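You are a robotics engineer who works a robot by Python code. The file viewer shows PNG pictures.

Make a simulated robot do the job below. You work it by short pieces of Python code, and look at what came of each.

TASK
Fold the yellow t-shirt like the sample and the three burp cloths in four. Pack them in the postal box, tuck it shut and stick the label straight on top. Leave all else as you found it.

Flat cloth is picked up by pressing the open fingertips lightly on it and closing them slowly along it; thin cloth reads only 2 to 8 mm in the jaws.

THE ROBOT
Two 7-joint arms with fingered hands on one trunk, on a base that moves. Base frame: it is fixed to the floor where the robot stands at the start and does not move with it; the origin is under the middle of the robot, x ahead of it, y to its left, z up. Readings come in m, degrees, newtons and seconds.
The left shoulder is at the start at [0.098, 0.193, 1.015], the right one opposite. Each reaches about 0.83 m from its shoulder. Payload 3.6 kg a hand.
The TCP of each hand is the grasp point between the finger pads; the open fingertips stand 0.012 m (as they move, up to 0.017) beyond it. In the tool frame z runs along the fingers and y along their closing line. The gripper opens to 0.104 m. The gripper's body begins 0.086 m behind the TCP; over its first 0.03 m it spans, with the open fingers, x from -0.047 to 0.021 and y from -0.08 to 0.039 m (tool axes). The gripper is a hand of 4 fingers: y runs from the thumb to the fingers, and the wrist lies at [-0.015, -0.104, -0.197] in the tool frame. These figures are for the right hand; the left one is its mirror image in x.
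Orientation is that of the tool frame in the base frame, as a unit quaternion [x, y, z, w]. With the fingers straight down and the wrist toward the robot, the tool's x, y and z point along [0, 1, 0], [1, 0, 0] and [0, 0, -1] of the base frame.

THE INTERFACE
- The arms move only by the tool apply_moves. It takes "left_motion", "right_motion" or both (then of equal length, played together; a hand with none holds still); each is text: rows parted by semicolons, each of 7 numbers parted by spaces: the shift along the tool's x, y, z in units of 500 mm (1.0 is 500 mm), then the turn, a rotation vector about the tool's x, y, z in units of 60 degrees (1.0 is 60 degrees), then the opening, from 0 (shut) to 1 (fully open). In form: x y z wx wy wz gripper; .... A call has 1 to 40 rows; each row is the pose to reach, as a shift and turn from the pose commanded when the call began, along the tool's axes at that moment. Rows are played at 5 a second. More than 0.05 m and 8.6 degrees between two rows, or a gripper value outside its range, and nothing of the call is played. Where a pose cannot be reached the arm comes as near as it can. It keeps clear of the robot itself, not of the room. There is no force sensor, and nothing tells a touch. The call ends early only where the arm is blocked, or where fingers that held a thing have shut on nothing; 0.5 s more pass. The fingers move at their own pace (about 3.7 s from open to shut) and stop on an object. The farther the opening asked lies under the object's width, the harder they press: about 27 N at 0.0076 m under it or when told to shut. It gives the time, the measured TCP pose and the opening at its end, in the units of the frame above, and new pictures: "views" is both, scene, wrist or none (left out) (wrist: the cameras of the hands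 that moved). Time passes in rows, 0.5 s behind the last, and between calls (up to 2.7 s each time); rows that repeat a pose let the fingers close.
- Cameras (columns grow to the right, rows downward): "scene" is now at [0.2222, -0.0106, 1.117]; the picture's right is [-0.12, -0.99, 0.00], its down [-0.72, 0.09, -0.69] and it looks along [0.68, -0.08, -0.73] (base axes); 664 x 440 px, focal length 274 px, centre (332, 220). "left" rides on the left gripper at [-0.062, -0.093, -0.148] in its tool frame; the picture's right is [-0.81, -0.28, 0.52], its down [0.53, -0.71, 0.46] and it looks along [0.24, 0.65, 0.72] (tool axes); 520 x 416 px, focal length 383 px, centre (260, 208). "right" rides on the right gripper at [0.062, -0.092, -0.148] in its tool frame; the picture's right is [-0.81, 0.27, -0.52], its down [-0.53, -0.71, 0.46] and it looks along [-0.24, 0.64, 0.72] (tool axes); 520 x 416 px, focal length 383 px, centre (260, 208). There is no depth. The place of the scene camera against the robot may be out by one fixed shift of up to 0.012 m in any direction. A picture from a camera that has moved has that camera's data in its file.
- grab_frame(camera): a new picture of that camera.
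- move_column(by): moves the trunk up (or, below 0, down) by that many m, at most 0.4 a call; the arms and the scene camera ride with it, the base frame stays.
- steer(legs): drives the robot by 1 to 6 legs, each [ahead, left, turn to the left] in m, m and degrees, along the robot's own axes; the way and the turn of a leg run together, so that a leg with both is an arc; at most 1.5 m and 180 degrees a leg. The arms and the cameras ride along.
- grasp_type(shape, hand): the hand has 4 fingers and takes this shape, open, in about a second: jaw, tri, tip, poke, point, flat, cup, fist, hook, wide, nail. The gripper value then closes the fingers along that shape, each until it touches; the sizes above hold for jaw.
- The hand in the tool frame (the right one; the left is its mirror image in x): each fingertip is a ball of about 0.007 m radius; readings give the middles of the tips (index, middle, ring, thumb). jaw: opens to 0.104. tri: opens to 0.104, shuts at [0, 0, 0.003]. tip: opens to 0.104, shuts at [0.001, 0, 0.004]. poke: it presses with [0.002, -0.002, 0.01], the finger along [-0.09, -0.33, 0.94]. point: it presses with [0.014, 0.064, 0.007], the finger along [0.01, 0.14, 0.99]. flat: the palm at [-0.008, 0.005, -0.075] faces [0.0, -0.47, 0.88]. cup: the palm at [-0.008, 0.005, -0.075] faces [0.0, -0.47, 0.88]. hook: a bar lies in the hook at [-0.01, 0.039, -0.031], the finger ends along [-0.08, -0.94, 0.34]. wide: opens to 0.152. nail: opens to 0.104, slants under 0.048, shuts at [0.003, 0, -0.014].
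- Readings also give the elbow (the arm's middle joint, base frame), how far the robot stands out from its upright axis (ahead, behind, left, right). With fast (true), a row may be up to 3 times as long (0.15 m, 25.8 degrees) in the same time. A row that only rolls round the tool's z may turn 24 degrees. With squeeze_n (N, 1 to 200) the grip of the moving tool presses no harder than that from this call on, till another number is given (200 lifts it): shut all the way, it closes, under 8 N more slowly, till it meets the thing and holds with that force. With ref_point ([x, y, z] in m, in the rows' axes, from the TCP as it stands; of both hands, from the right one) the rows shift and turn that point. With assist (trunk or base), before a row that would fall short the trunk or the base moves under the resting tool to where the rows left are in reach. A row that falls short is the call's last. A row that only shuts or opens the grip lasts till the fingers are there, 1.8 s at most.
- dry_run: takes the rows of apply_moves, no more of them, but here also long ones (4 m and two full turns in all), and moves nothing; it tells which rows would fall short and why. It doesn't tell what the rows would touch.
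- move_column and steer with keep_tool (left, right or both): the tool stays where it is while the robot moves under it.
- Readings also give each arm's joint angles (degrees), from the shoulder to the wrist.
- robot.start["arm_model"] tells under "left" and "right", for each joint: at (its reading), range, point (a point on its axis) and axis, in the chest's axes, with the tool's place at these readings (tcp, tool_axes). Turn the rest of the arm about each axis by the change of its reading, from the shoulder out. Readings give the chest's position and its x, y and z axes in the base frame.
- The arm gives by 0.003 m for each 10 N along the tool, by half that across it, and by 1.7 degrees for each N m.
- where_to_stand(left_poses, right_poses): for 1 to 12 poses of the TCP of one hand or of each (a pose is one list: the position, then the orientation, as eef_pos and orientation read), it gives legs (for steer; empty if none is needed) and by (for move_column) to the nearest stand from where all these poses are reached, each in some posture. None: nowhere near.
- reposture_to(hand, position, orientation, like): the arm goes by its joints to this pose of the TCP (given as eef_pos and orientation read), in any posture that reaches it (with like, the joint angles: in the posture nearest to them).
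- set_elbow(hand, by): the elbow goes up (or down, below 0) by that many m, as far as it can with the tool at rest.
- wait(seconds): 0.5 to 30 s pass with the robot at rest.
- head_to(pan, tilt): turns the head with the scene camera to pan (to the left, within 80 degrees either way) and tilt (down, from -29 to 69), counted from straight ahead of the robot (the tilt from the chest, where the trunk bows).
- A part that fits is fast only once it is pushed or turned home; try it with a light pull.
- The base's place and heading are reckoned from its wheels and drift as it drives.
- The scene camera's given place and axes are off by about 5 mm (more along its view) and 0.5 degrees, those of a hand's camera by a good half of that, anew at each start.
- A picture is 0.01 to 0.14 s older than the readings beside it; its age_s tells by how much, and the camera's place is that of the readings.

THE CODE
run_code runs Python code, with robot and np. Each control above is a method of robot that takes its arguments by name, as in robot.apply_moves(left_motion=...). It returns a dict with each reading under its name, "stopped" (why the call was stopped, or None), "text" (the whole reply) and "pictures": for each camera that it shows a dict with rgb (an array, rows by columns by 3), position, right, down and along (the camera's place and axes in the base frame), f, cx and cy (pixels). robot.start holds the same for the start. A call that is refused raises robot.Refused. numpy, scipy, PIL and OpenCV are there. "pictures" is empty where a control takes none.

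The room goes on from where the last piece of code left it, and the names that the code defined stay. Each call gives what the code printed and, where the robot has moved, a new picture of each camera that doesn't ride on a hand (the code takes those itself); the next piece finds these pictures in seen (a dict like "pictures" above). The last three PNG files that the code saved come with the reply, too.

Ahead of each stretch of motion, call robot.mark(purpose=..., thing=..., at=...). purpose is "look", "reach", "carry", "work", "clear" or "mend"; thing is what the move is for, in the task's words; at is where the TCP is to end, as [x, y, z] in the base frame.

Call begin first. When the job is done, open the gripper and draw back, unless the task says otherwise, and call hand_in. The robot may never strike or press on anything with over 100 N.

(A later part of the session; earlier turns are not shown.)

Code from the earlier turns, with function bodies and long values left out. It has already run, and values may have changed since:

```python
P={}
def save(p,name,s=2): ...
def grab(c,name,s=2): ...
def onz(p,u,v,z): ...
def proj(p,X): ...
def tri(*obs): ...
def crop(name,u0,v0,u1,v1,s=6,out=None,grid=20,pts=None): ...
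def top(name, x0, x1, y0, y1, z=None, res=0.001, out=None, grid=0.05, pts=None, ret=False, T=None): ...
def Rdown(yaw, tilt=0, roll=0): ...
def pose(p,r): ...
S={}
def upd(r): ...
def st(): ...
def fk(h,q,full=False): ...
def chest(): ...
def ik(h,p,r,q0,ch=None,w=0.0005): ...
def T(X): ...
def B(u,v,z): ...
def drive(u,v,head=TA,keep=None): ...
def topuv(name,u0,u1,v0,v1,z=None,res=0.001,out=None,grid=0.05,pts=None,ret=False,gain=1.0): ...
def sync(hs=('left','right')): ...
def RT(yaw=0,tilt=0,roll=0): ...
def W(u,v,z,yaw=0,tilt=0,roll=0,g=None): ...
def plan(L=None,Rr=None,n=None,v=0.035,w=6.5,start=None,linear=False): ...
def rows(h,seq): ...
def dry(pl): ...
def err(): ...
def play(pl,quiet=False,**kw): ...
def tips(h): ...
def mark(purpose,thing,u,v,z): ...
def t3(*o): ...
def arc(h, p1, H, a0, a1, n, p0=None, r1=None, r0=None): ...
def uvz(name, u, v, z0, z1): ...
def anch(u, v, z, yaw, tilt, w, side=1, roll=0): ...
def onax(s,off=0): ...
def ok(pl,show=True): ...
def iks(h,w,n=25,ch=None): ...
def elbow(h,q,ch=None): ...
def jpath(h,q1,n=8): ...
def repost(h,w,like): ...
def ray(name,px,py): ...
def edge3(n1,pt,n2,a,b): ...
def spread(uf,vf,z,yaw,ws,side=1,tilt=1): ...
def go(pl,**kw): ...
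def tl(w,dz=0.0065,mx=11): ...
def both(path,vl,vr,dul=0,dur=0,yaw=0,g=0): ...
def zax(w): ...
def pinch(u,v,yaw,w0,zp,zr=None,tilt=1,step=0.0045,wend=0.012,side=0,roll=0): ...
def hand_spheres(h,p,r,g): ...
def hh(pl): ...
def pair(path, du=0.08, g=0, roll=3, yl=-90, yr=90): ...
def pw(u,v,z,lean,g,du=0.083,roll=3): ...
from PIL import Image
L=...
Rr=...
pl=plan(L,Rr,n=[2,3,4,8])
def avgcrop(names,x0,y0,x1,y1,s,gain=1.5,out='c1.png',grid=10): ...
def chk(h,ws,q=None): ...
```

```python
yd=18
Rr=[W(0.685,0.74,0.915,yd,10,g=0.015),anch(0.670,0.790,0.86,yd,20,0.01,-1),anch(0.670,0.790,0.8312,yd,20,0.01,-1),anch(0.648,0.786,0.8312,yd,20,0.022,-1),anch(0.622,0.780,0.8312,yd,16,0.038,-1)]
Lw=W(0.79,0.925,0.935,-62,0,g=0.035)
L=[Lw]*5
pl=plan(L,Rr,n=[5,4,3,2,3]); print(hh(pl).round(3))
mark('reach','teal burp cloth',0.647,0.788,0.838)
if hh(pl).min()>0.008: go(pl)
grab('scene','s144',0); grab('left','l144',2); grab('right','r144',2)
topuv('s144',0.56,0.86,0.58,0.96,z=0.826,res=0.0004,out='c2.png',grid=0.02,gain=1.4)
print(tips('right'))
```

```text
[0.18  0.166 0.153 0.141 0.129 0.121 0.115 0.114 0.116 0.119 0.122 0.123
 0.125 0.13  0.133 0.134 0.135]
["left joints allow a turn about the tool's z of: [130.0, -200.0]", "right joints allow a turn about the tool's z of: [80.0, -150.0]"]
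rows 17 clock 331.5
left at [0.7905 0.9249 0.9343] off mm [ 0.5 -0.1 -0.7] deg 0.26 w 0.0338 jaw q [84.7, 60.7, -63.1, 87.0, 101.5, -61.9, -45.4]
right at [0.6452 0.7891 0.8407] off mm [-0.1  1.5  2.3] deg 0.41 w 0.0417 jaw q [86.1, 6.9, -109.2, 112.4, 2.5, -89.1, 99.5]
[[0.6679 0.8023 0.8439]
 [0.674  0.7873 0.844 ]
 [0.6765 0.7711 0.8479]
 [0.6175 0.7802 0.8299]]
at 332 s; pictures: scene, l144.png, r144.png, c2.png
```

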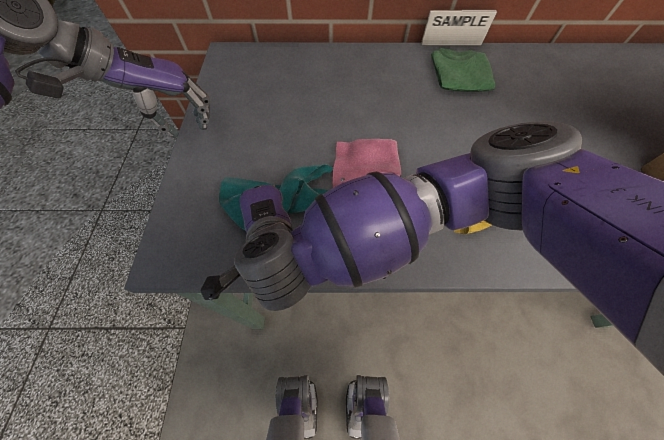

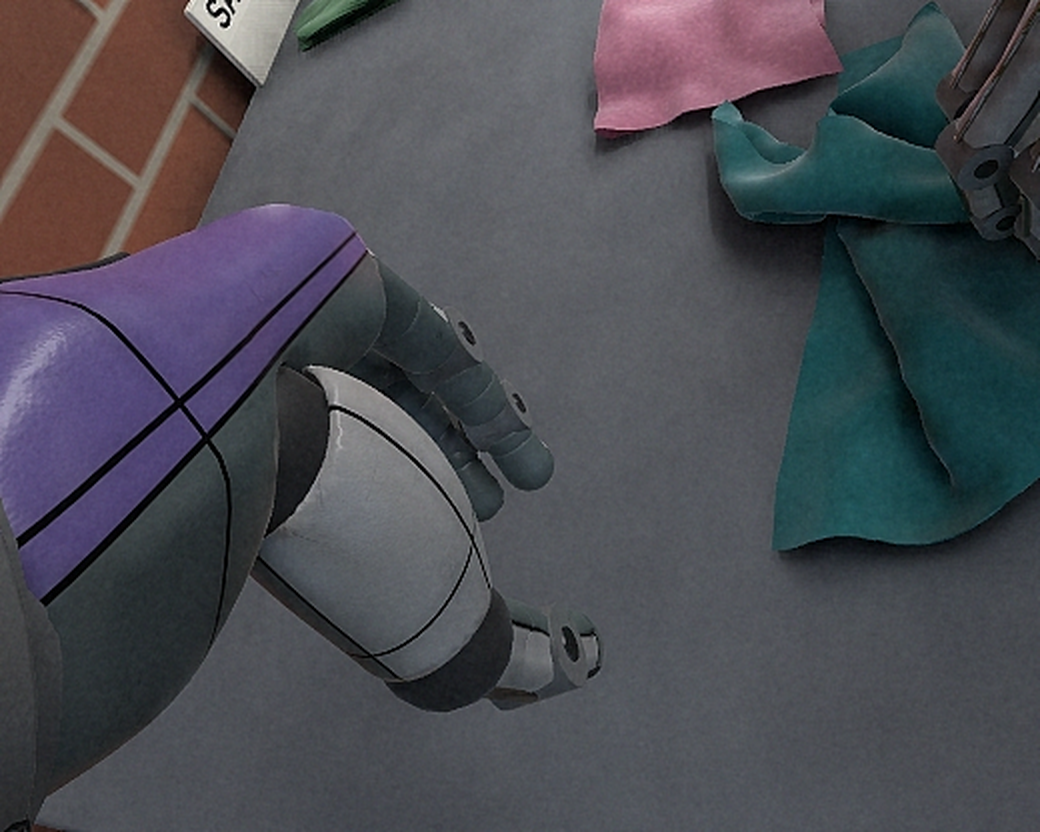

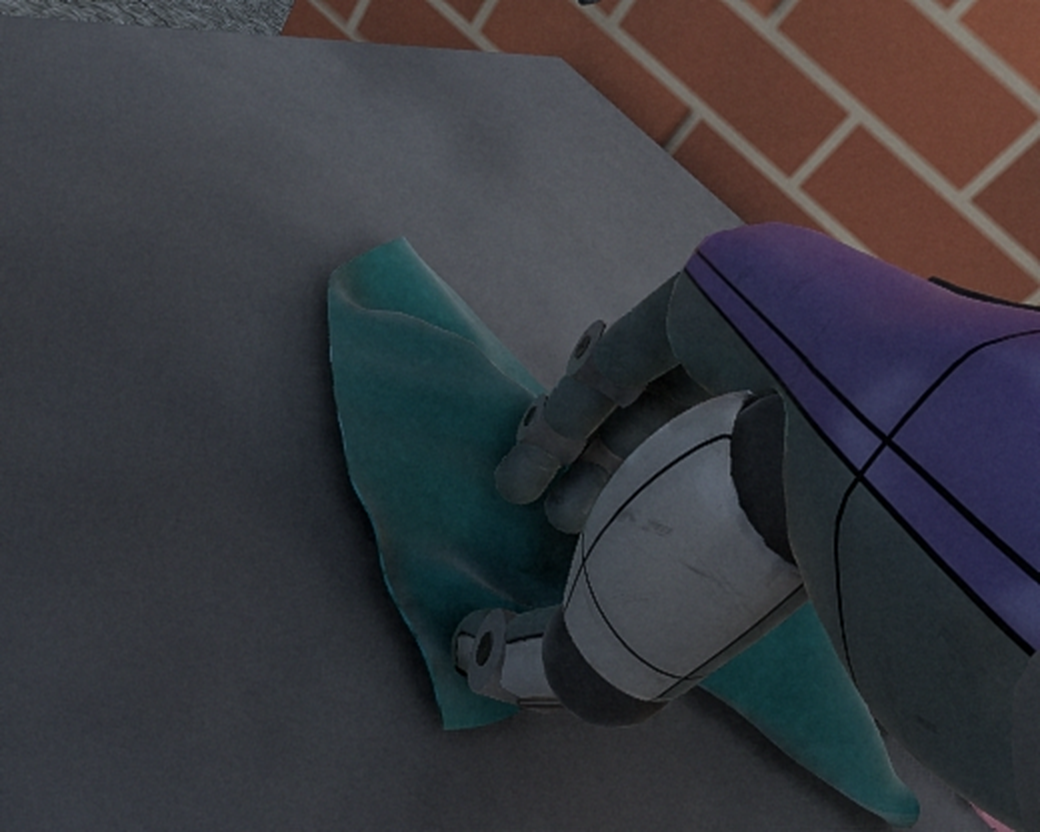

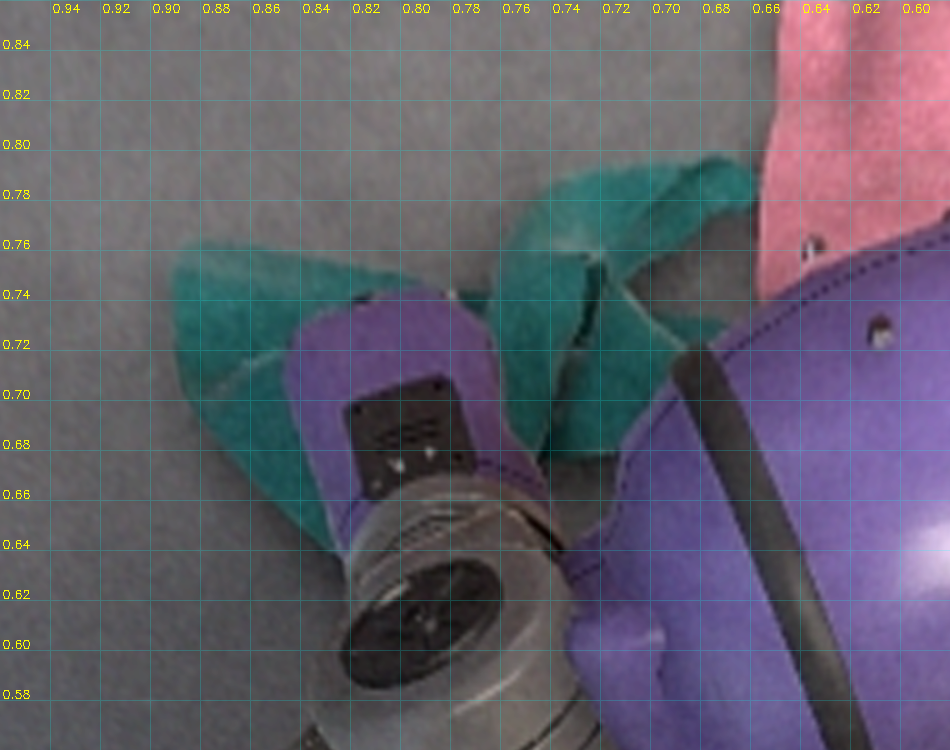

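```python
tc=anch(0.619,0.779,0.8303,yd,1,0.036,-1); c=T(tc[0]); print(c)
pc=pinch(c[0],c[1],yd,0.036,0.8301,0.8325,step=0.004)
Rr=[anch(0.619,0.779,0.8308,yd,8,0.036,-1),tc,tc]+pc+[W(c[0]+0.005,c[1]-0.015,0.875,yd+3,1,g=0)]
pl=plan(None,Rr,n=[2,1,1]+[1]*len(pc)+[3])
mark('reach','teal burp cloth',c[0],c[1],0.83)
go(pl,squeeze_n=13)
grab('scene','s145',0); grab('left','l145',2); grab('right','r145',2)
```

```text
[0.6432 0.7869 0.8307]
["right joints allow a turn about the tool's z of: [100.0, -60.0]"]
rows 15 clock 336.7
left at [0.7906 0.9251 0.9342] off mm [ 0.6  0.1 -0.8] deg 0.16 w 0.0338 jaw q [84.7, 60.7, -63.1, 87.0, 101.5, -61.9, -45.5]
right at [0.6472 0.7727 0.875 ] off mm [-1.   0.9  0. ] deg 0.24 w 0.0029 jaw q [92.7, 10.7, -99.1, 114.8, 27.4, -85.3, 88.0]
at 337 s; pictures: scene, l145.png, r145.png
```

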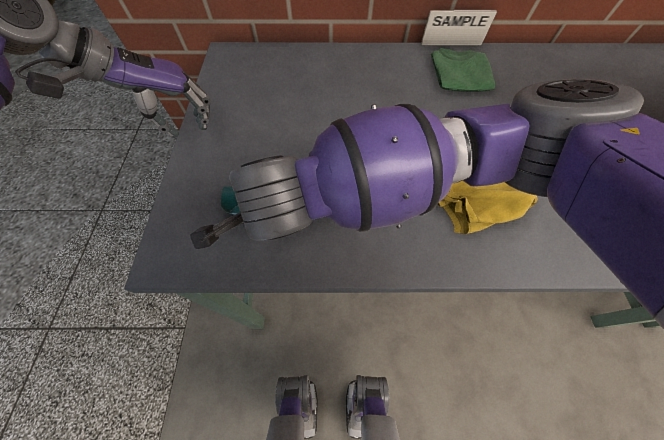

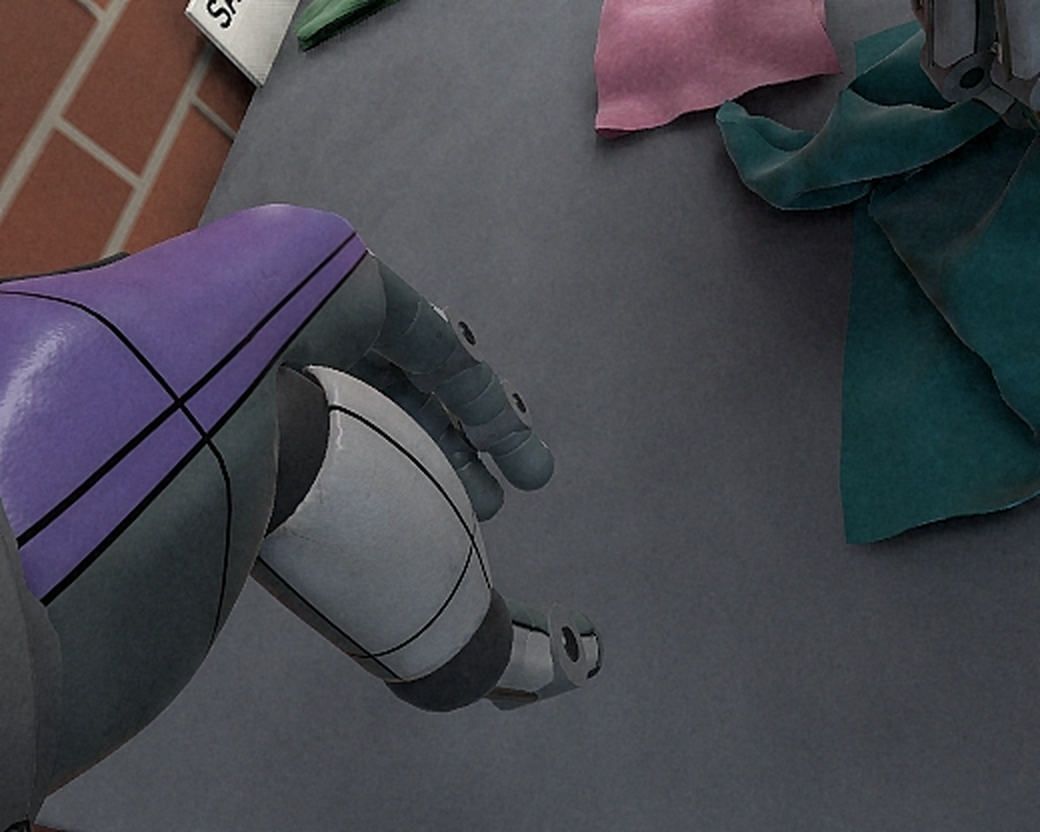

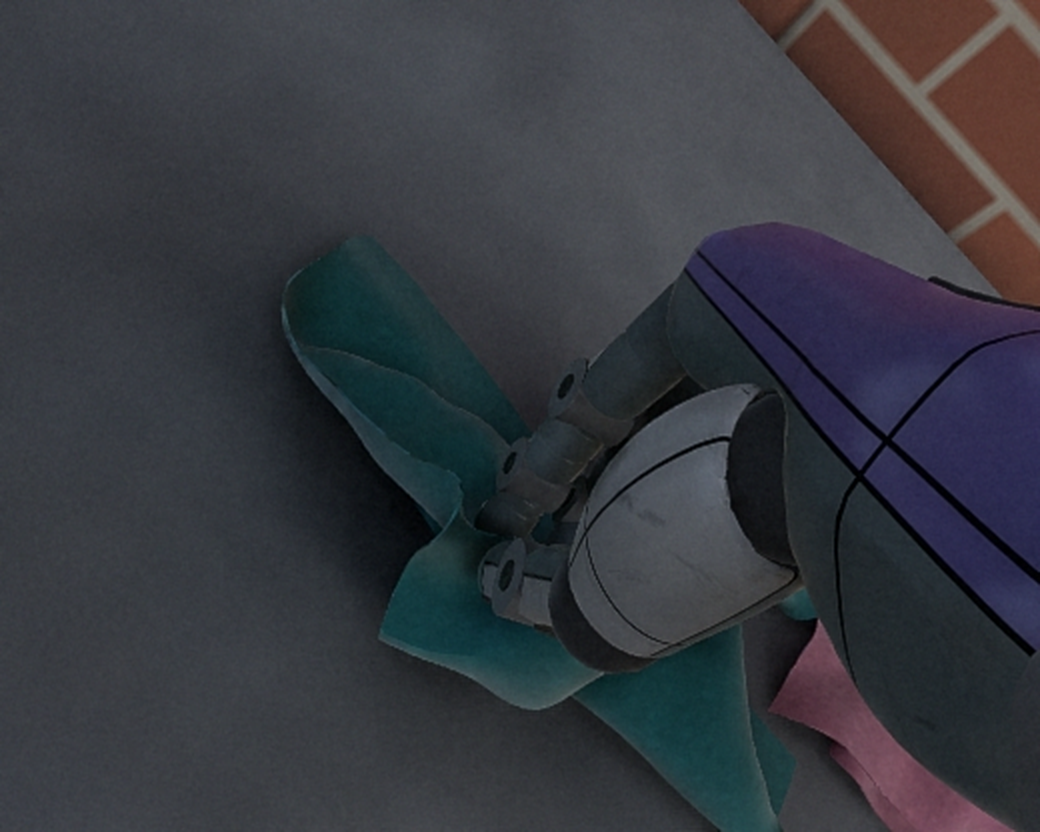

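```python
print(T(onz('l145',422.5,271.5,0.828)))
Rr=[W(0.65,0.745,0.885,28,1,g=0),W(0.655,0.71,0.885,38,1,g=0)]
L=[W(0.765,0.915,0.915,-95,1,g=0.042),W(0.735,0.885,0.885,-125,1,g=0.045)]
pl=plan(L,Rr,n=[5,5]); print(hh(pl).round(3))
mark('reach','teal burp cloth',0.735,0.885,0.885)
if hh(pl).min()>0.008: go(pl)
grab('scene','s146',0); grab('left','l146',2); grab('right','r146',2)
topuv('s146',0.56,0.86,0.58,0.96,z=0.826,res=0.0004,out='c2.png',grid=0.02,gain=1.4)
```

```text
[0.7372 0.8852 0.828 ]
[0.134 0.125 0.117 0.109 0.102 0.097 0.093 0.089 0.084 0.077]
["left joints allow a turn about the tool's z of: [90.0, -240.0]", "right joints allow a turn about the tool's z of: [110.0, -40.0]"]
rows 10 clock 339.3
left at [0.7355 0.8842 0.8839] off mm [ 0.5 -0.8 -1.1] deg 0.21 w 0.0433 jaw q [85.6, 44.7, -66.9, 71.5, 107.5, -93.8, -101.7]
right at [0.6548 0.7108 0.885 ] off mm [-0.2  0.8  0. ] deg 0.35 w 0.0025 jaw q [97.9, 27.4, -101.4, 123.3, 31.6, -66.6, 70.8]
at 339 s; pictures: scene, l146.png, r146.png, c2.png
```

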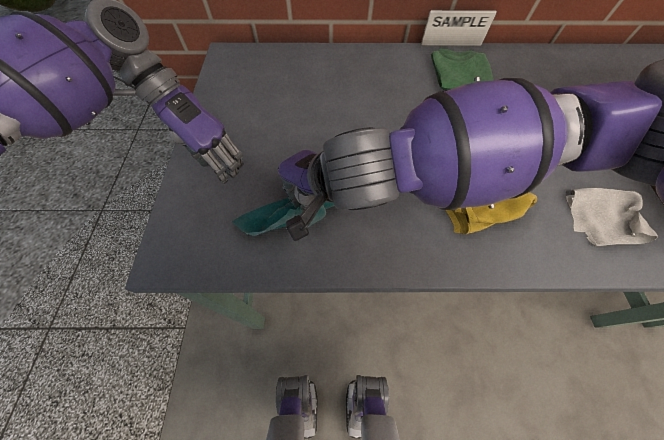

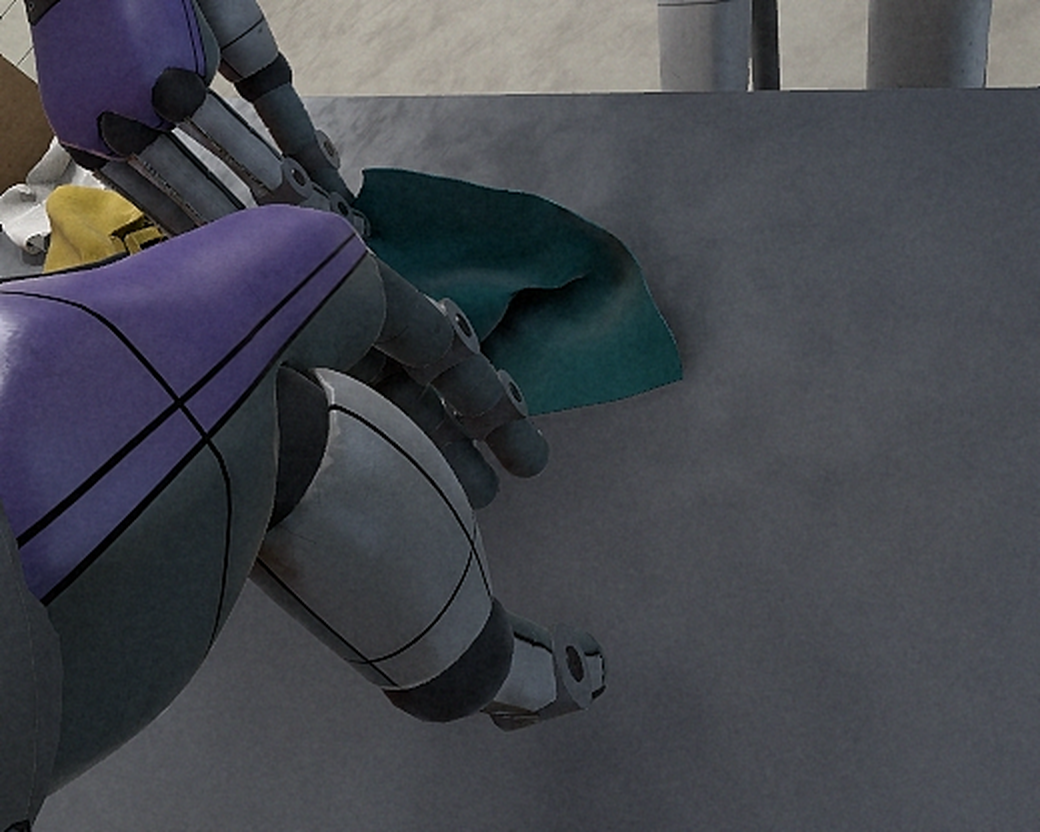

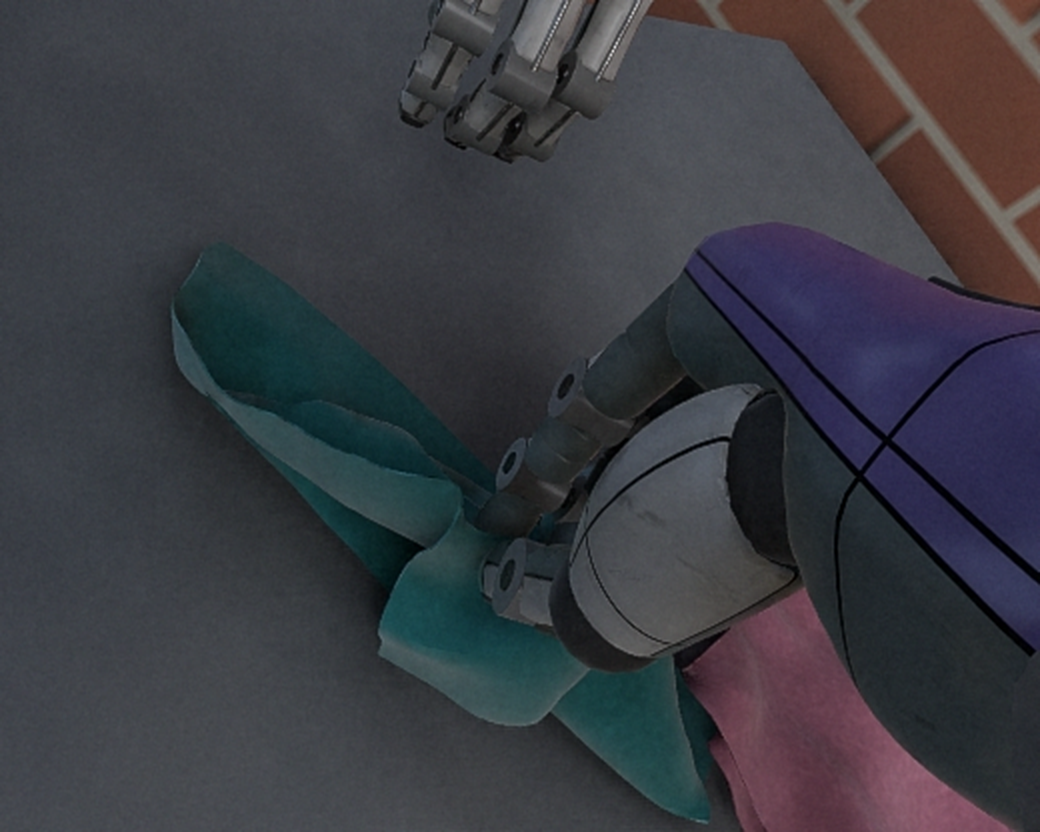

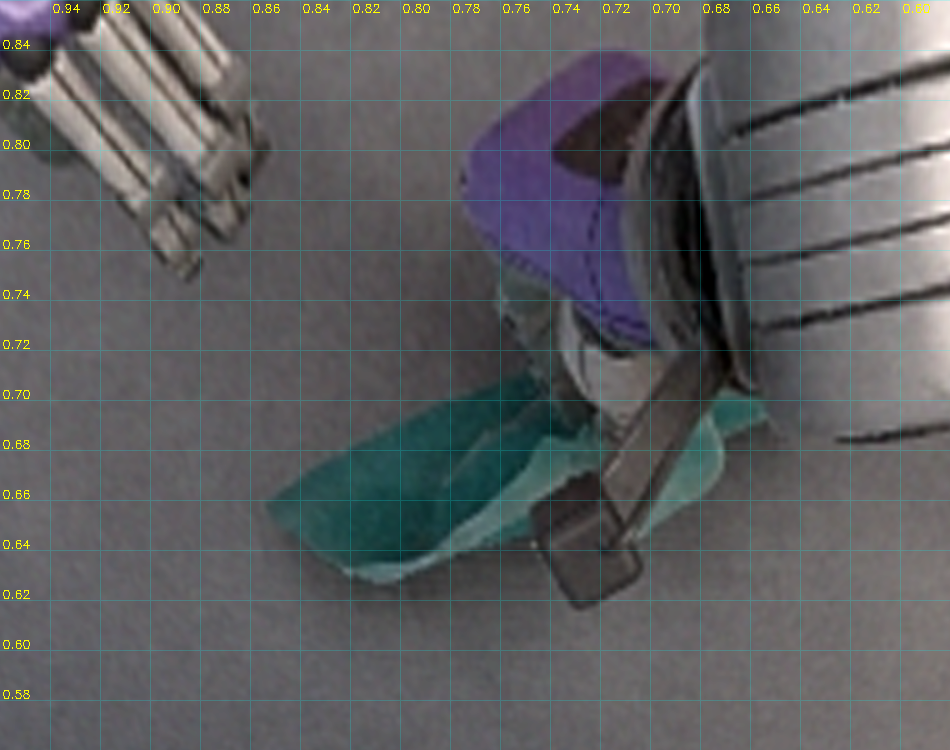

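```python
print(t3(('s146',234,222.5),('l146',341,189.5),('r146',107,121)))
topuv('l146',0.58,0.74,0.72,0.90,z=0.827,res=0.0002,out='c1.png',grid=0.02,gain=2.0)
topuv('r146',0.58,0.74,0.72,0.90,z=0.827,res=0.0002,out='c2.png',grid=0.02,gain=2.0)
```

```text
(array([0.6549, 0.854 , 0.8222]), [0.0036, 0.0026, 0.0011])
at 339 s; pictures: c1.png, c2.png
```

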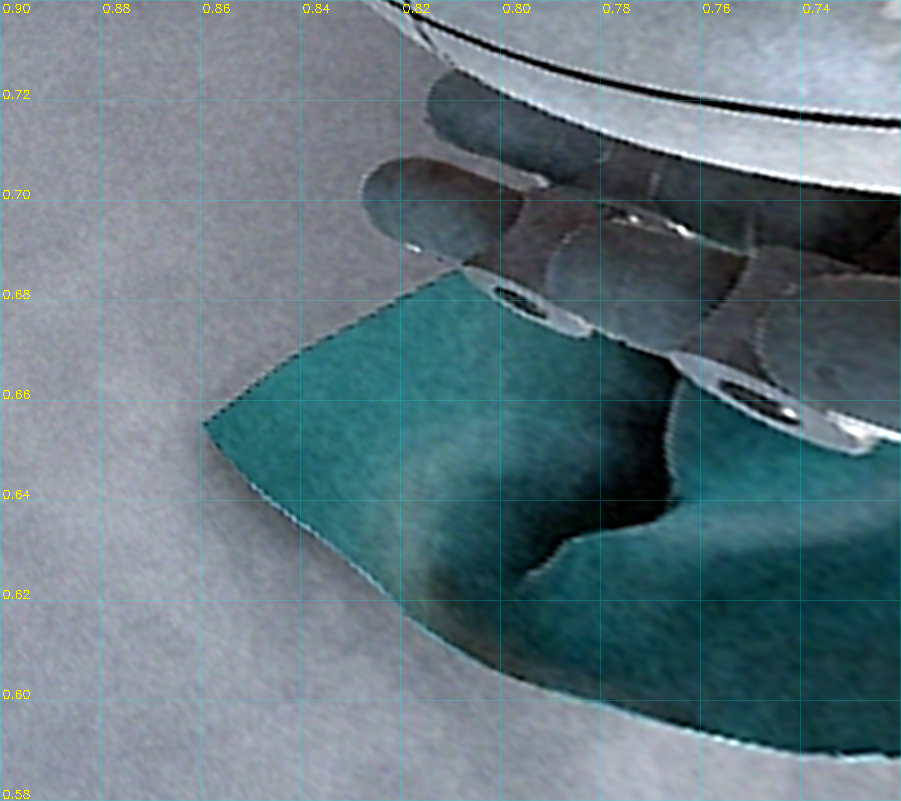

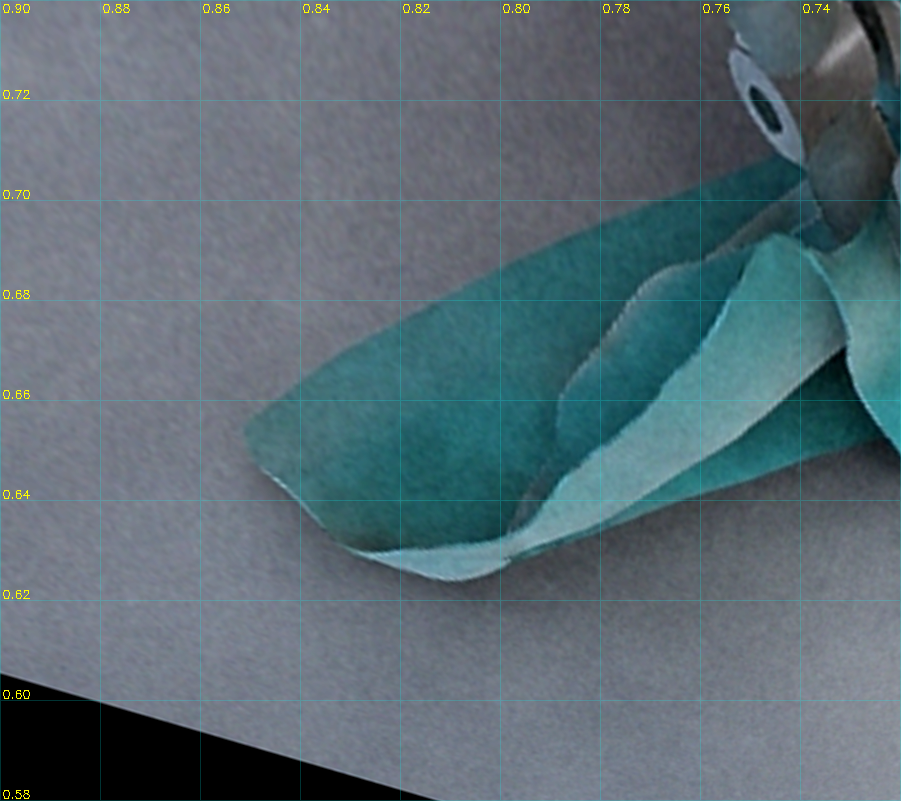

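```python
yc=-84; w0=0.042
tc=anch(0.6545,0.845,0.8301,yc,1,w0,-1); c=T(tc[0]); print(c)
pc=pinch(c[0],c[1],yc,w0,0.8301,0.8325,step=0.0042)
L=[W(c[0]+0.01,c[1]+0.015,0.87,-92,1,g=w0),W(c[0],c[1],0.846,yc,1,g=w0),tc,tc]+pc+[W(c[0]+0.003,c[1]+0.01,0.875,yc+5,1,g=0)]
Rw=W(0.655,0.708,0.885,12,1,10,g=0)
Rr=[Rw]*len(L)
pl=plan(L,Rr,n=[6,2,2,1]+[1]*len(pc)+[3]); print(hh(pl).round(3))
mark('reach','teal burp cloth',c[0],c[1],0.83)
if hh(pl).min()>0.008: go(pl,squeeze_n=13)
grab('scene','s147',2); grab('left','l147',2); grab('right','r147',2)
```

```text
[0.6575 0.8167 0.8306]
[0.066 0.057 0.05  0.046 0.043 0.041 0.033 0.028 0.028 0.029 0.029 0.032
 0.034 0.036 0.038 0.04  0.042 0.044 0.047 0.05  0.05  0.05  0.053 0.059]
["left joints allow a turn about the tool's z of: [170.0, -120.0]", "right joints allow a turn about the tool's z of: [90.0, -80.0]"]
rows 24 clock 346.3
left at [0.6612 0.8264 0.8735] off mm [ 0.7 -0.3 -1.5] deg 0.15 w 0.0075 jaw q [72.2, 65.2, -67.7, 114.1, 92.8, -51.2, -42.1]
right at [0.6545 0.709  0.8844] off mm [-0.5  1.  -0.6] deg 0.37 w 0.0025 jaw q [89.4, 27.1, -95.4, 125.2, 24.7, -79.8, 94.0]
at 346 s; pictures: scene, s147.png, l147.png, r147.png
```

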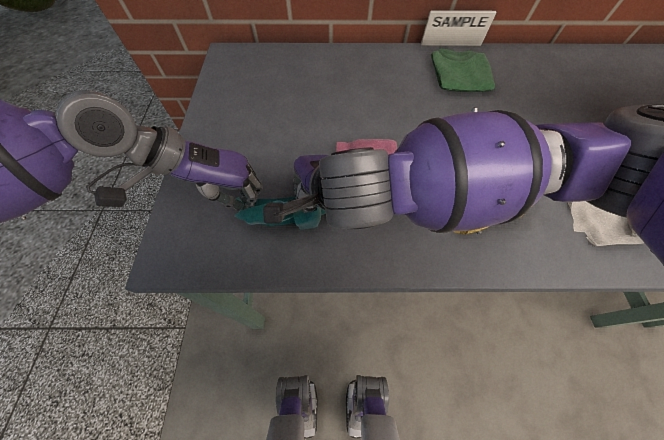

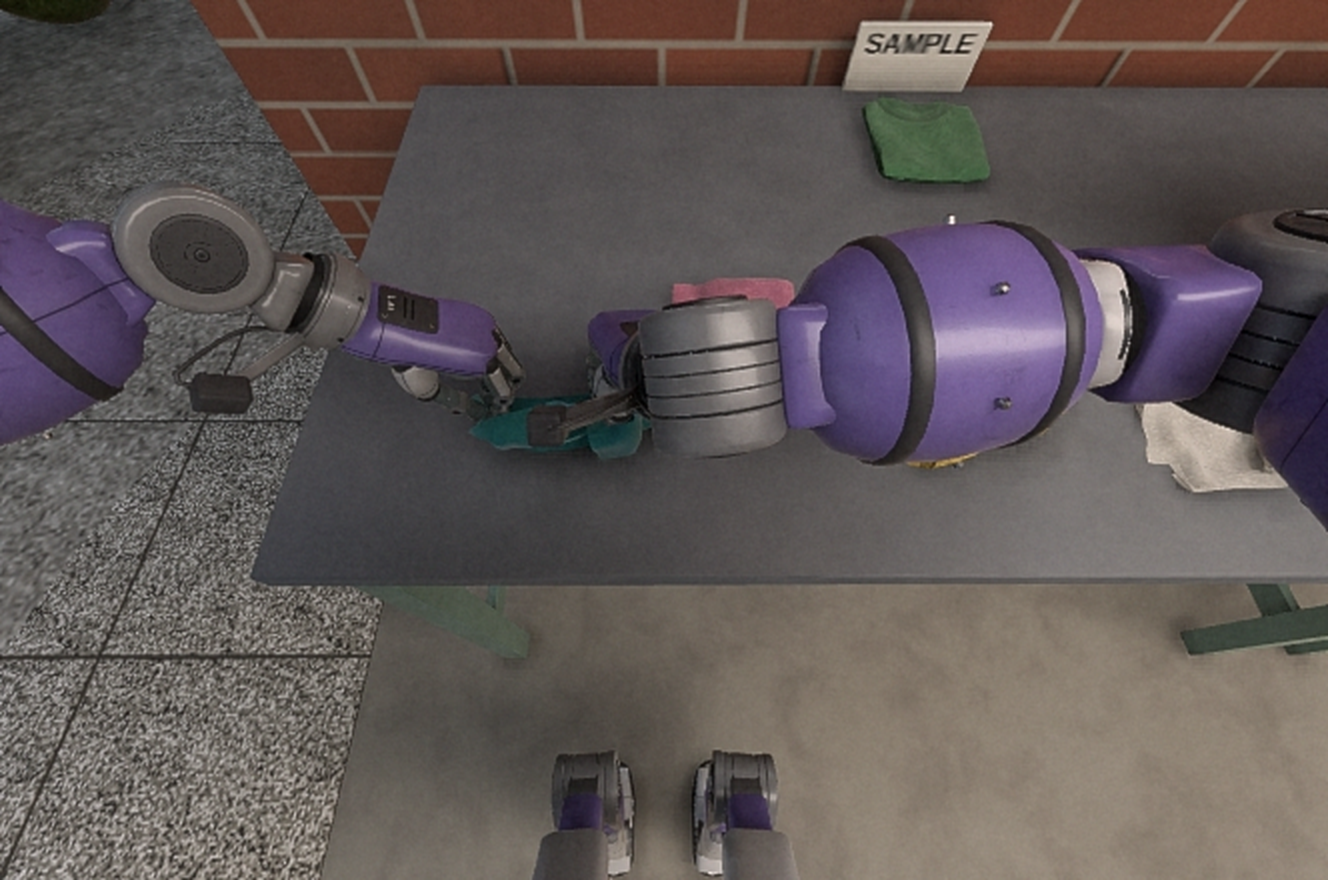

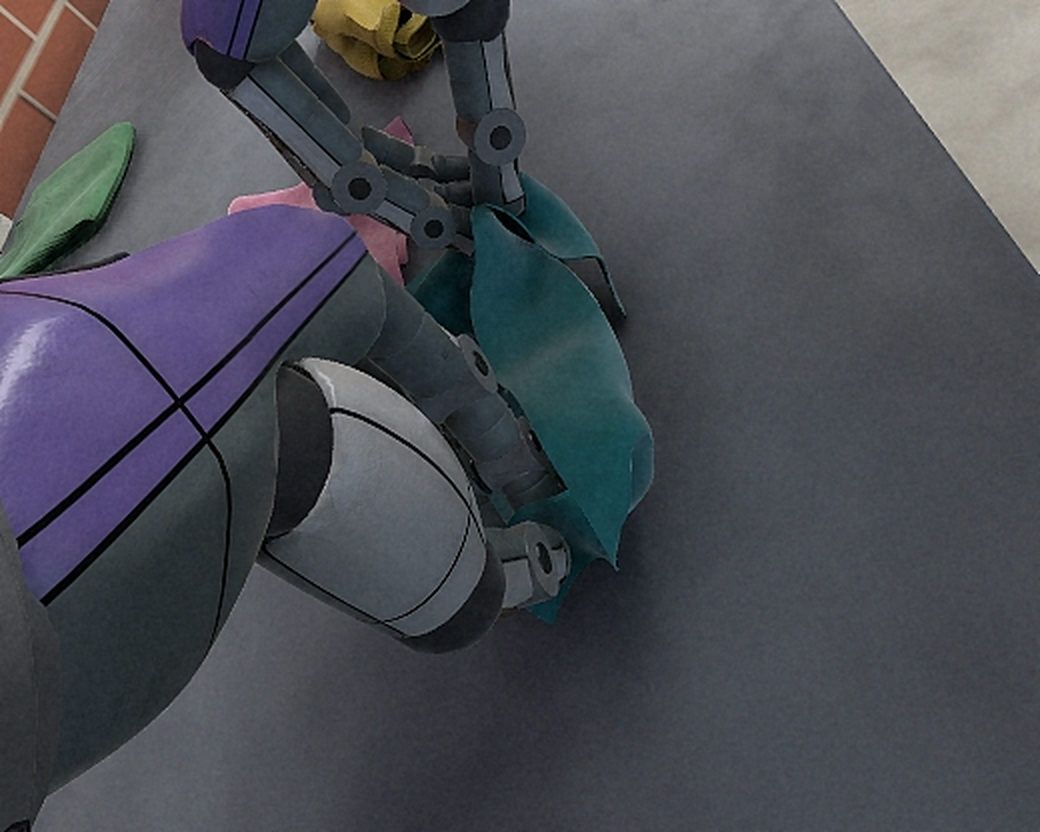

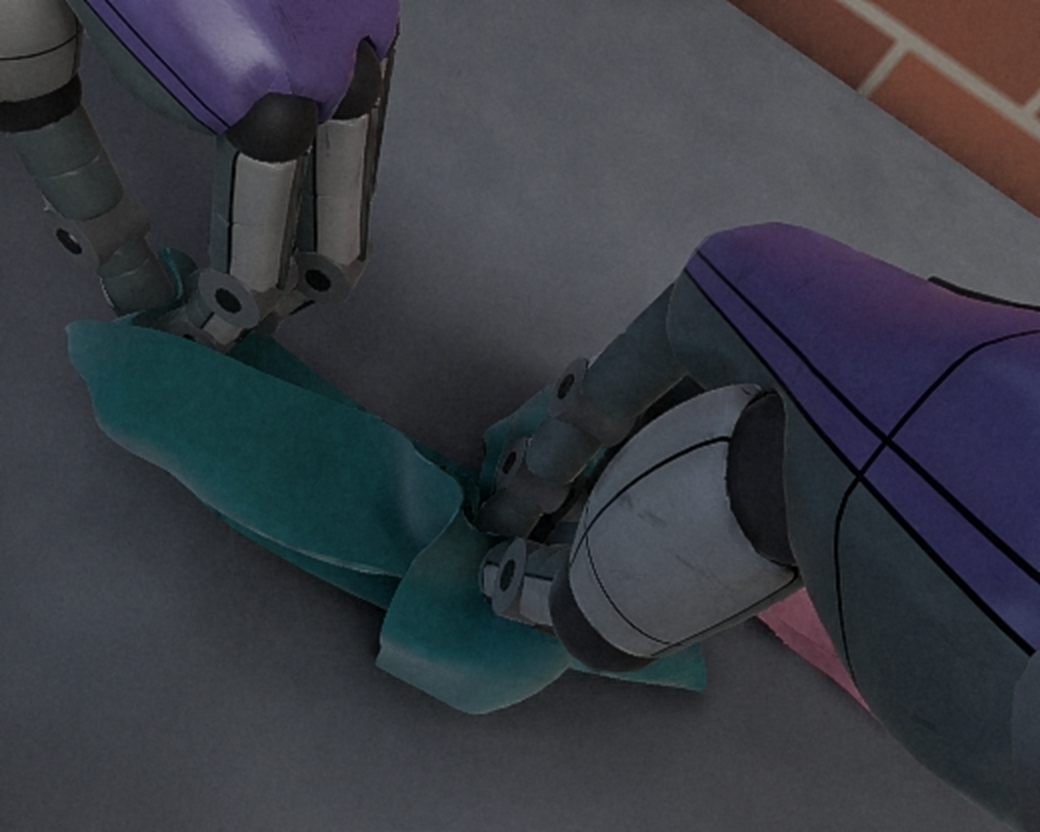

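```python
L=[W(0.68,0.865,0.93,-65,0,g=0),W(0.72,0.877,1.01,-50,0,g=0),W(0.755,0.877,1.068,-45,0,g=0)]
Rr=[W(0.68,0.695,0.935,28,0,3,g=0),W(0.72,0.685,1.01,42,0,g=0),W(0.755,0.683,1.068,45,0,g=0)]
pl=plan(L,Rr,n=[4,4,4]); print(hh(pl).round(3))
mark('work','teal burp cloth',0.755,0.877,1.068)
if hh(pl).min()>0.008: go(pl)
grab('scene','s148',2); grab('left','l148',2); grab('right','r148',2)
```

```text
[0.072 0.082 0.09  0.096 0.101 0.106 0.11  0.111 0.112 0.113 0.113 0.114]
["left joints allow a turn about the tool's z of: [160.0, -180.0]", "right joints allow a turn about the tool's z of: [170.0, -130.0]"]
rows 12 clock 349.3
left at [0.7548 0.8749 1.068 ] off mm [-0.2 -2.1  0. ] deg 0.43 w 0.007 jaw q [95.6, 65.0, -57.4, 109.8, 89.9, -70.4, -2.8]
right at [0.7534 0.6865 1.0684] off mm [-1.6  3.5  0.4] deg 0.53 w 0.0025 jaw q [117.4, 31.5, -84.7, 108.2, 74.5, -64.3, 35.7]
at 351 s; pictures: scene, s148.png, l148.png, r148.png
```

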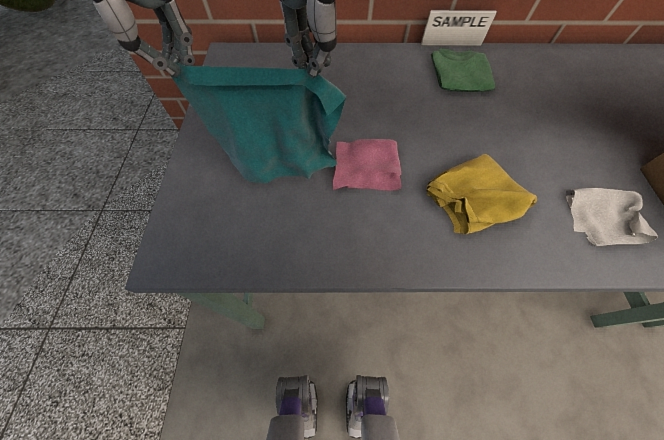

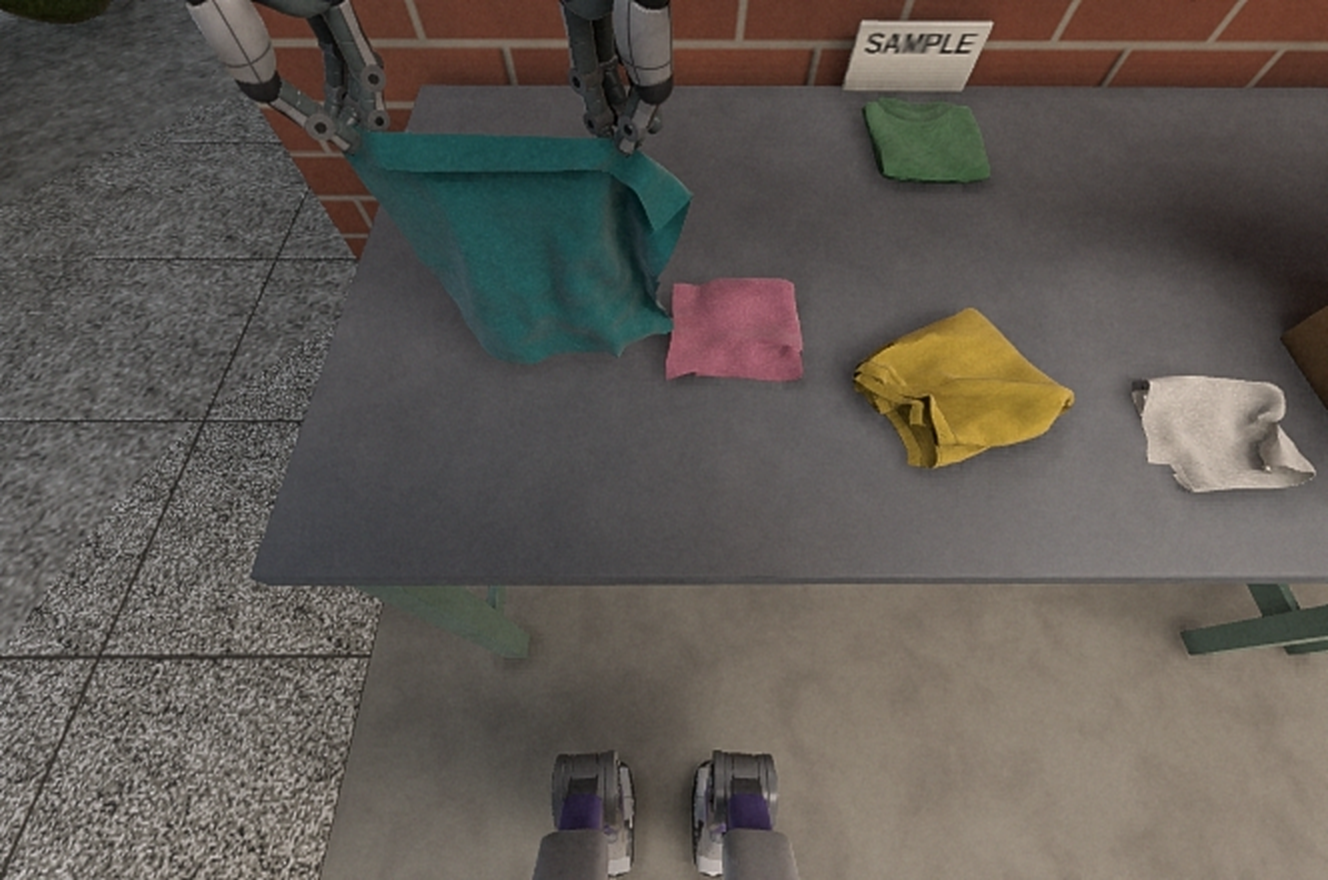

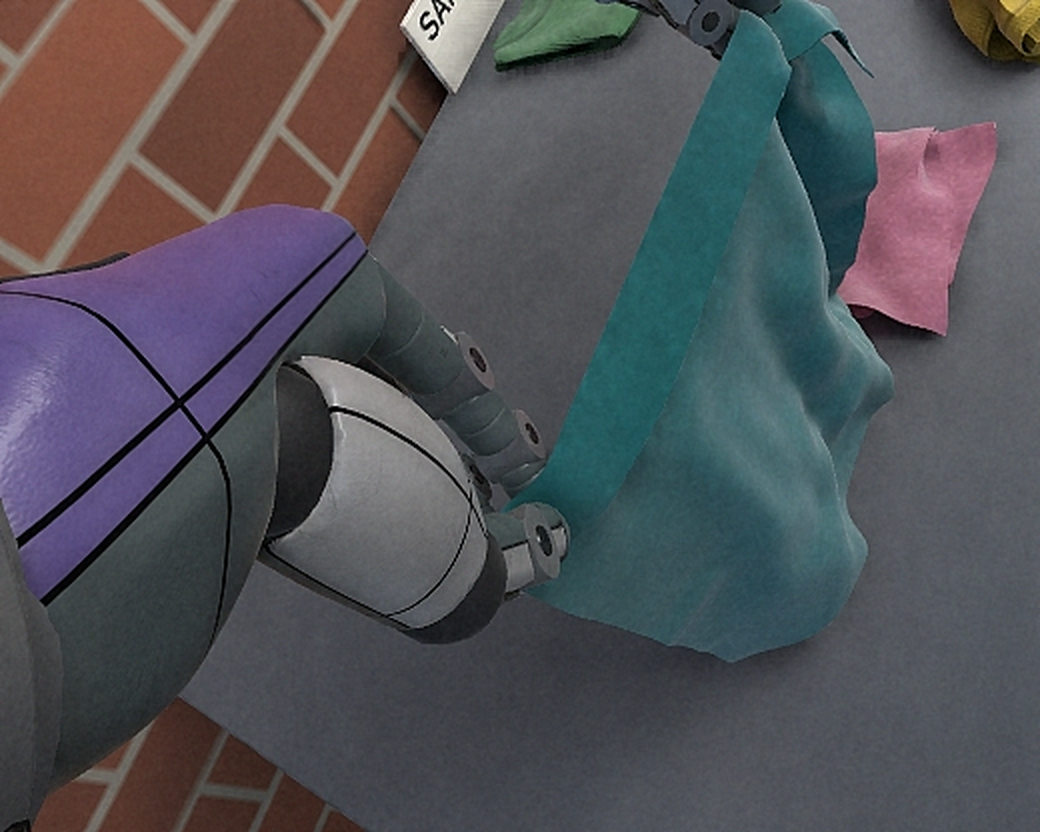

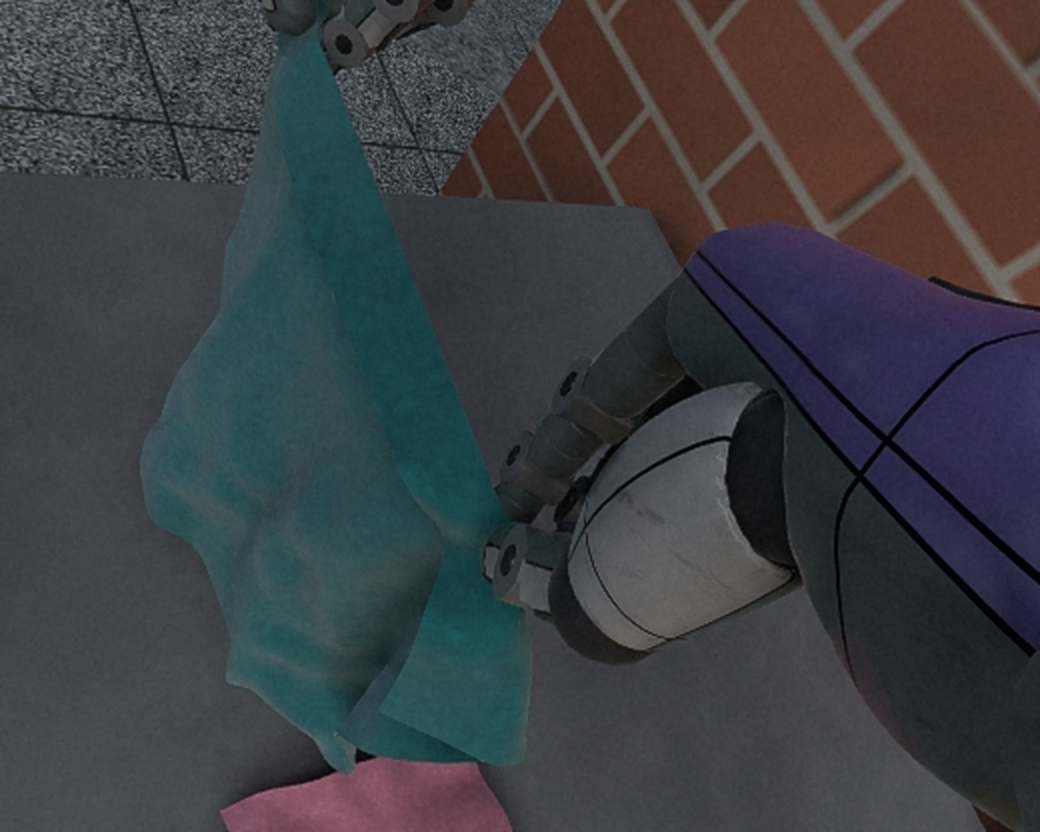

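```python
L=[W(0.765,0.888,1.045,-45,0,g=0),W(0.80,0.889,1.012,-45,0,g=0),W(0.855,0.889,0.962,-45,0,g=0),W(0.905,0.889,0.917,-45,0,g=0)]
Rr=[W(0.765,0.702,1.043,45,0,g=0),W(0.80,0.703,1.01,45,0,g=0),W(0.855,0.703,0.96,45,0,g=0),W(0.905,0.703,0.915,45,0,g=0)]
pl=plan(L,Rr,n=[2,3,4,4]); print(hh(pl).min())
mark('work','teal burp cloth',0.905,0.889,0.917)
go(pl)
grab('scene','s149',0); grab('left','l149',2); grab('right','r149',2)
topuv('s149',0.68,1.02,0.48,0.98,z=0.826,res=0.0005,out='c2.png',grid=0.02,gain=1.4)
```

```text
0.105624341909456
["left joints allow a turn about the tool's z of: [30.0, -140.0]", "right joints allow a turn about the tool's z of: [90.0, -30.0]"]
rows 13 clock 354.3
left at [0.9064 0.8881 0.9161] off mm [ 1.4 -0.9 -0.9] deg 0.3 w 0.007 jaw q [89.4, 39.2, -61.6, 60.6, 87.3, -58.8, -33.7]
right at [0.905  0.7045 0.9152] off mm [-0.   1.5  0.2] deg 0.34 w 0.0025 jaw q [101.4, 11.2, -86.7, 56.9, 78.8, -46.9, 1.2]
at 355 s; pictures: scene, l149.png, r149.png, c2.png
```

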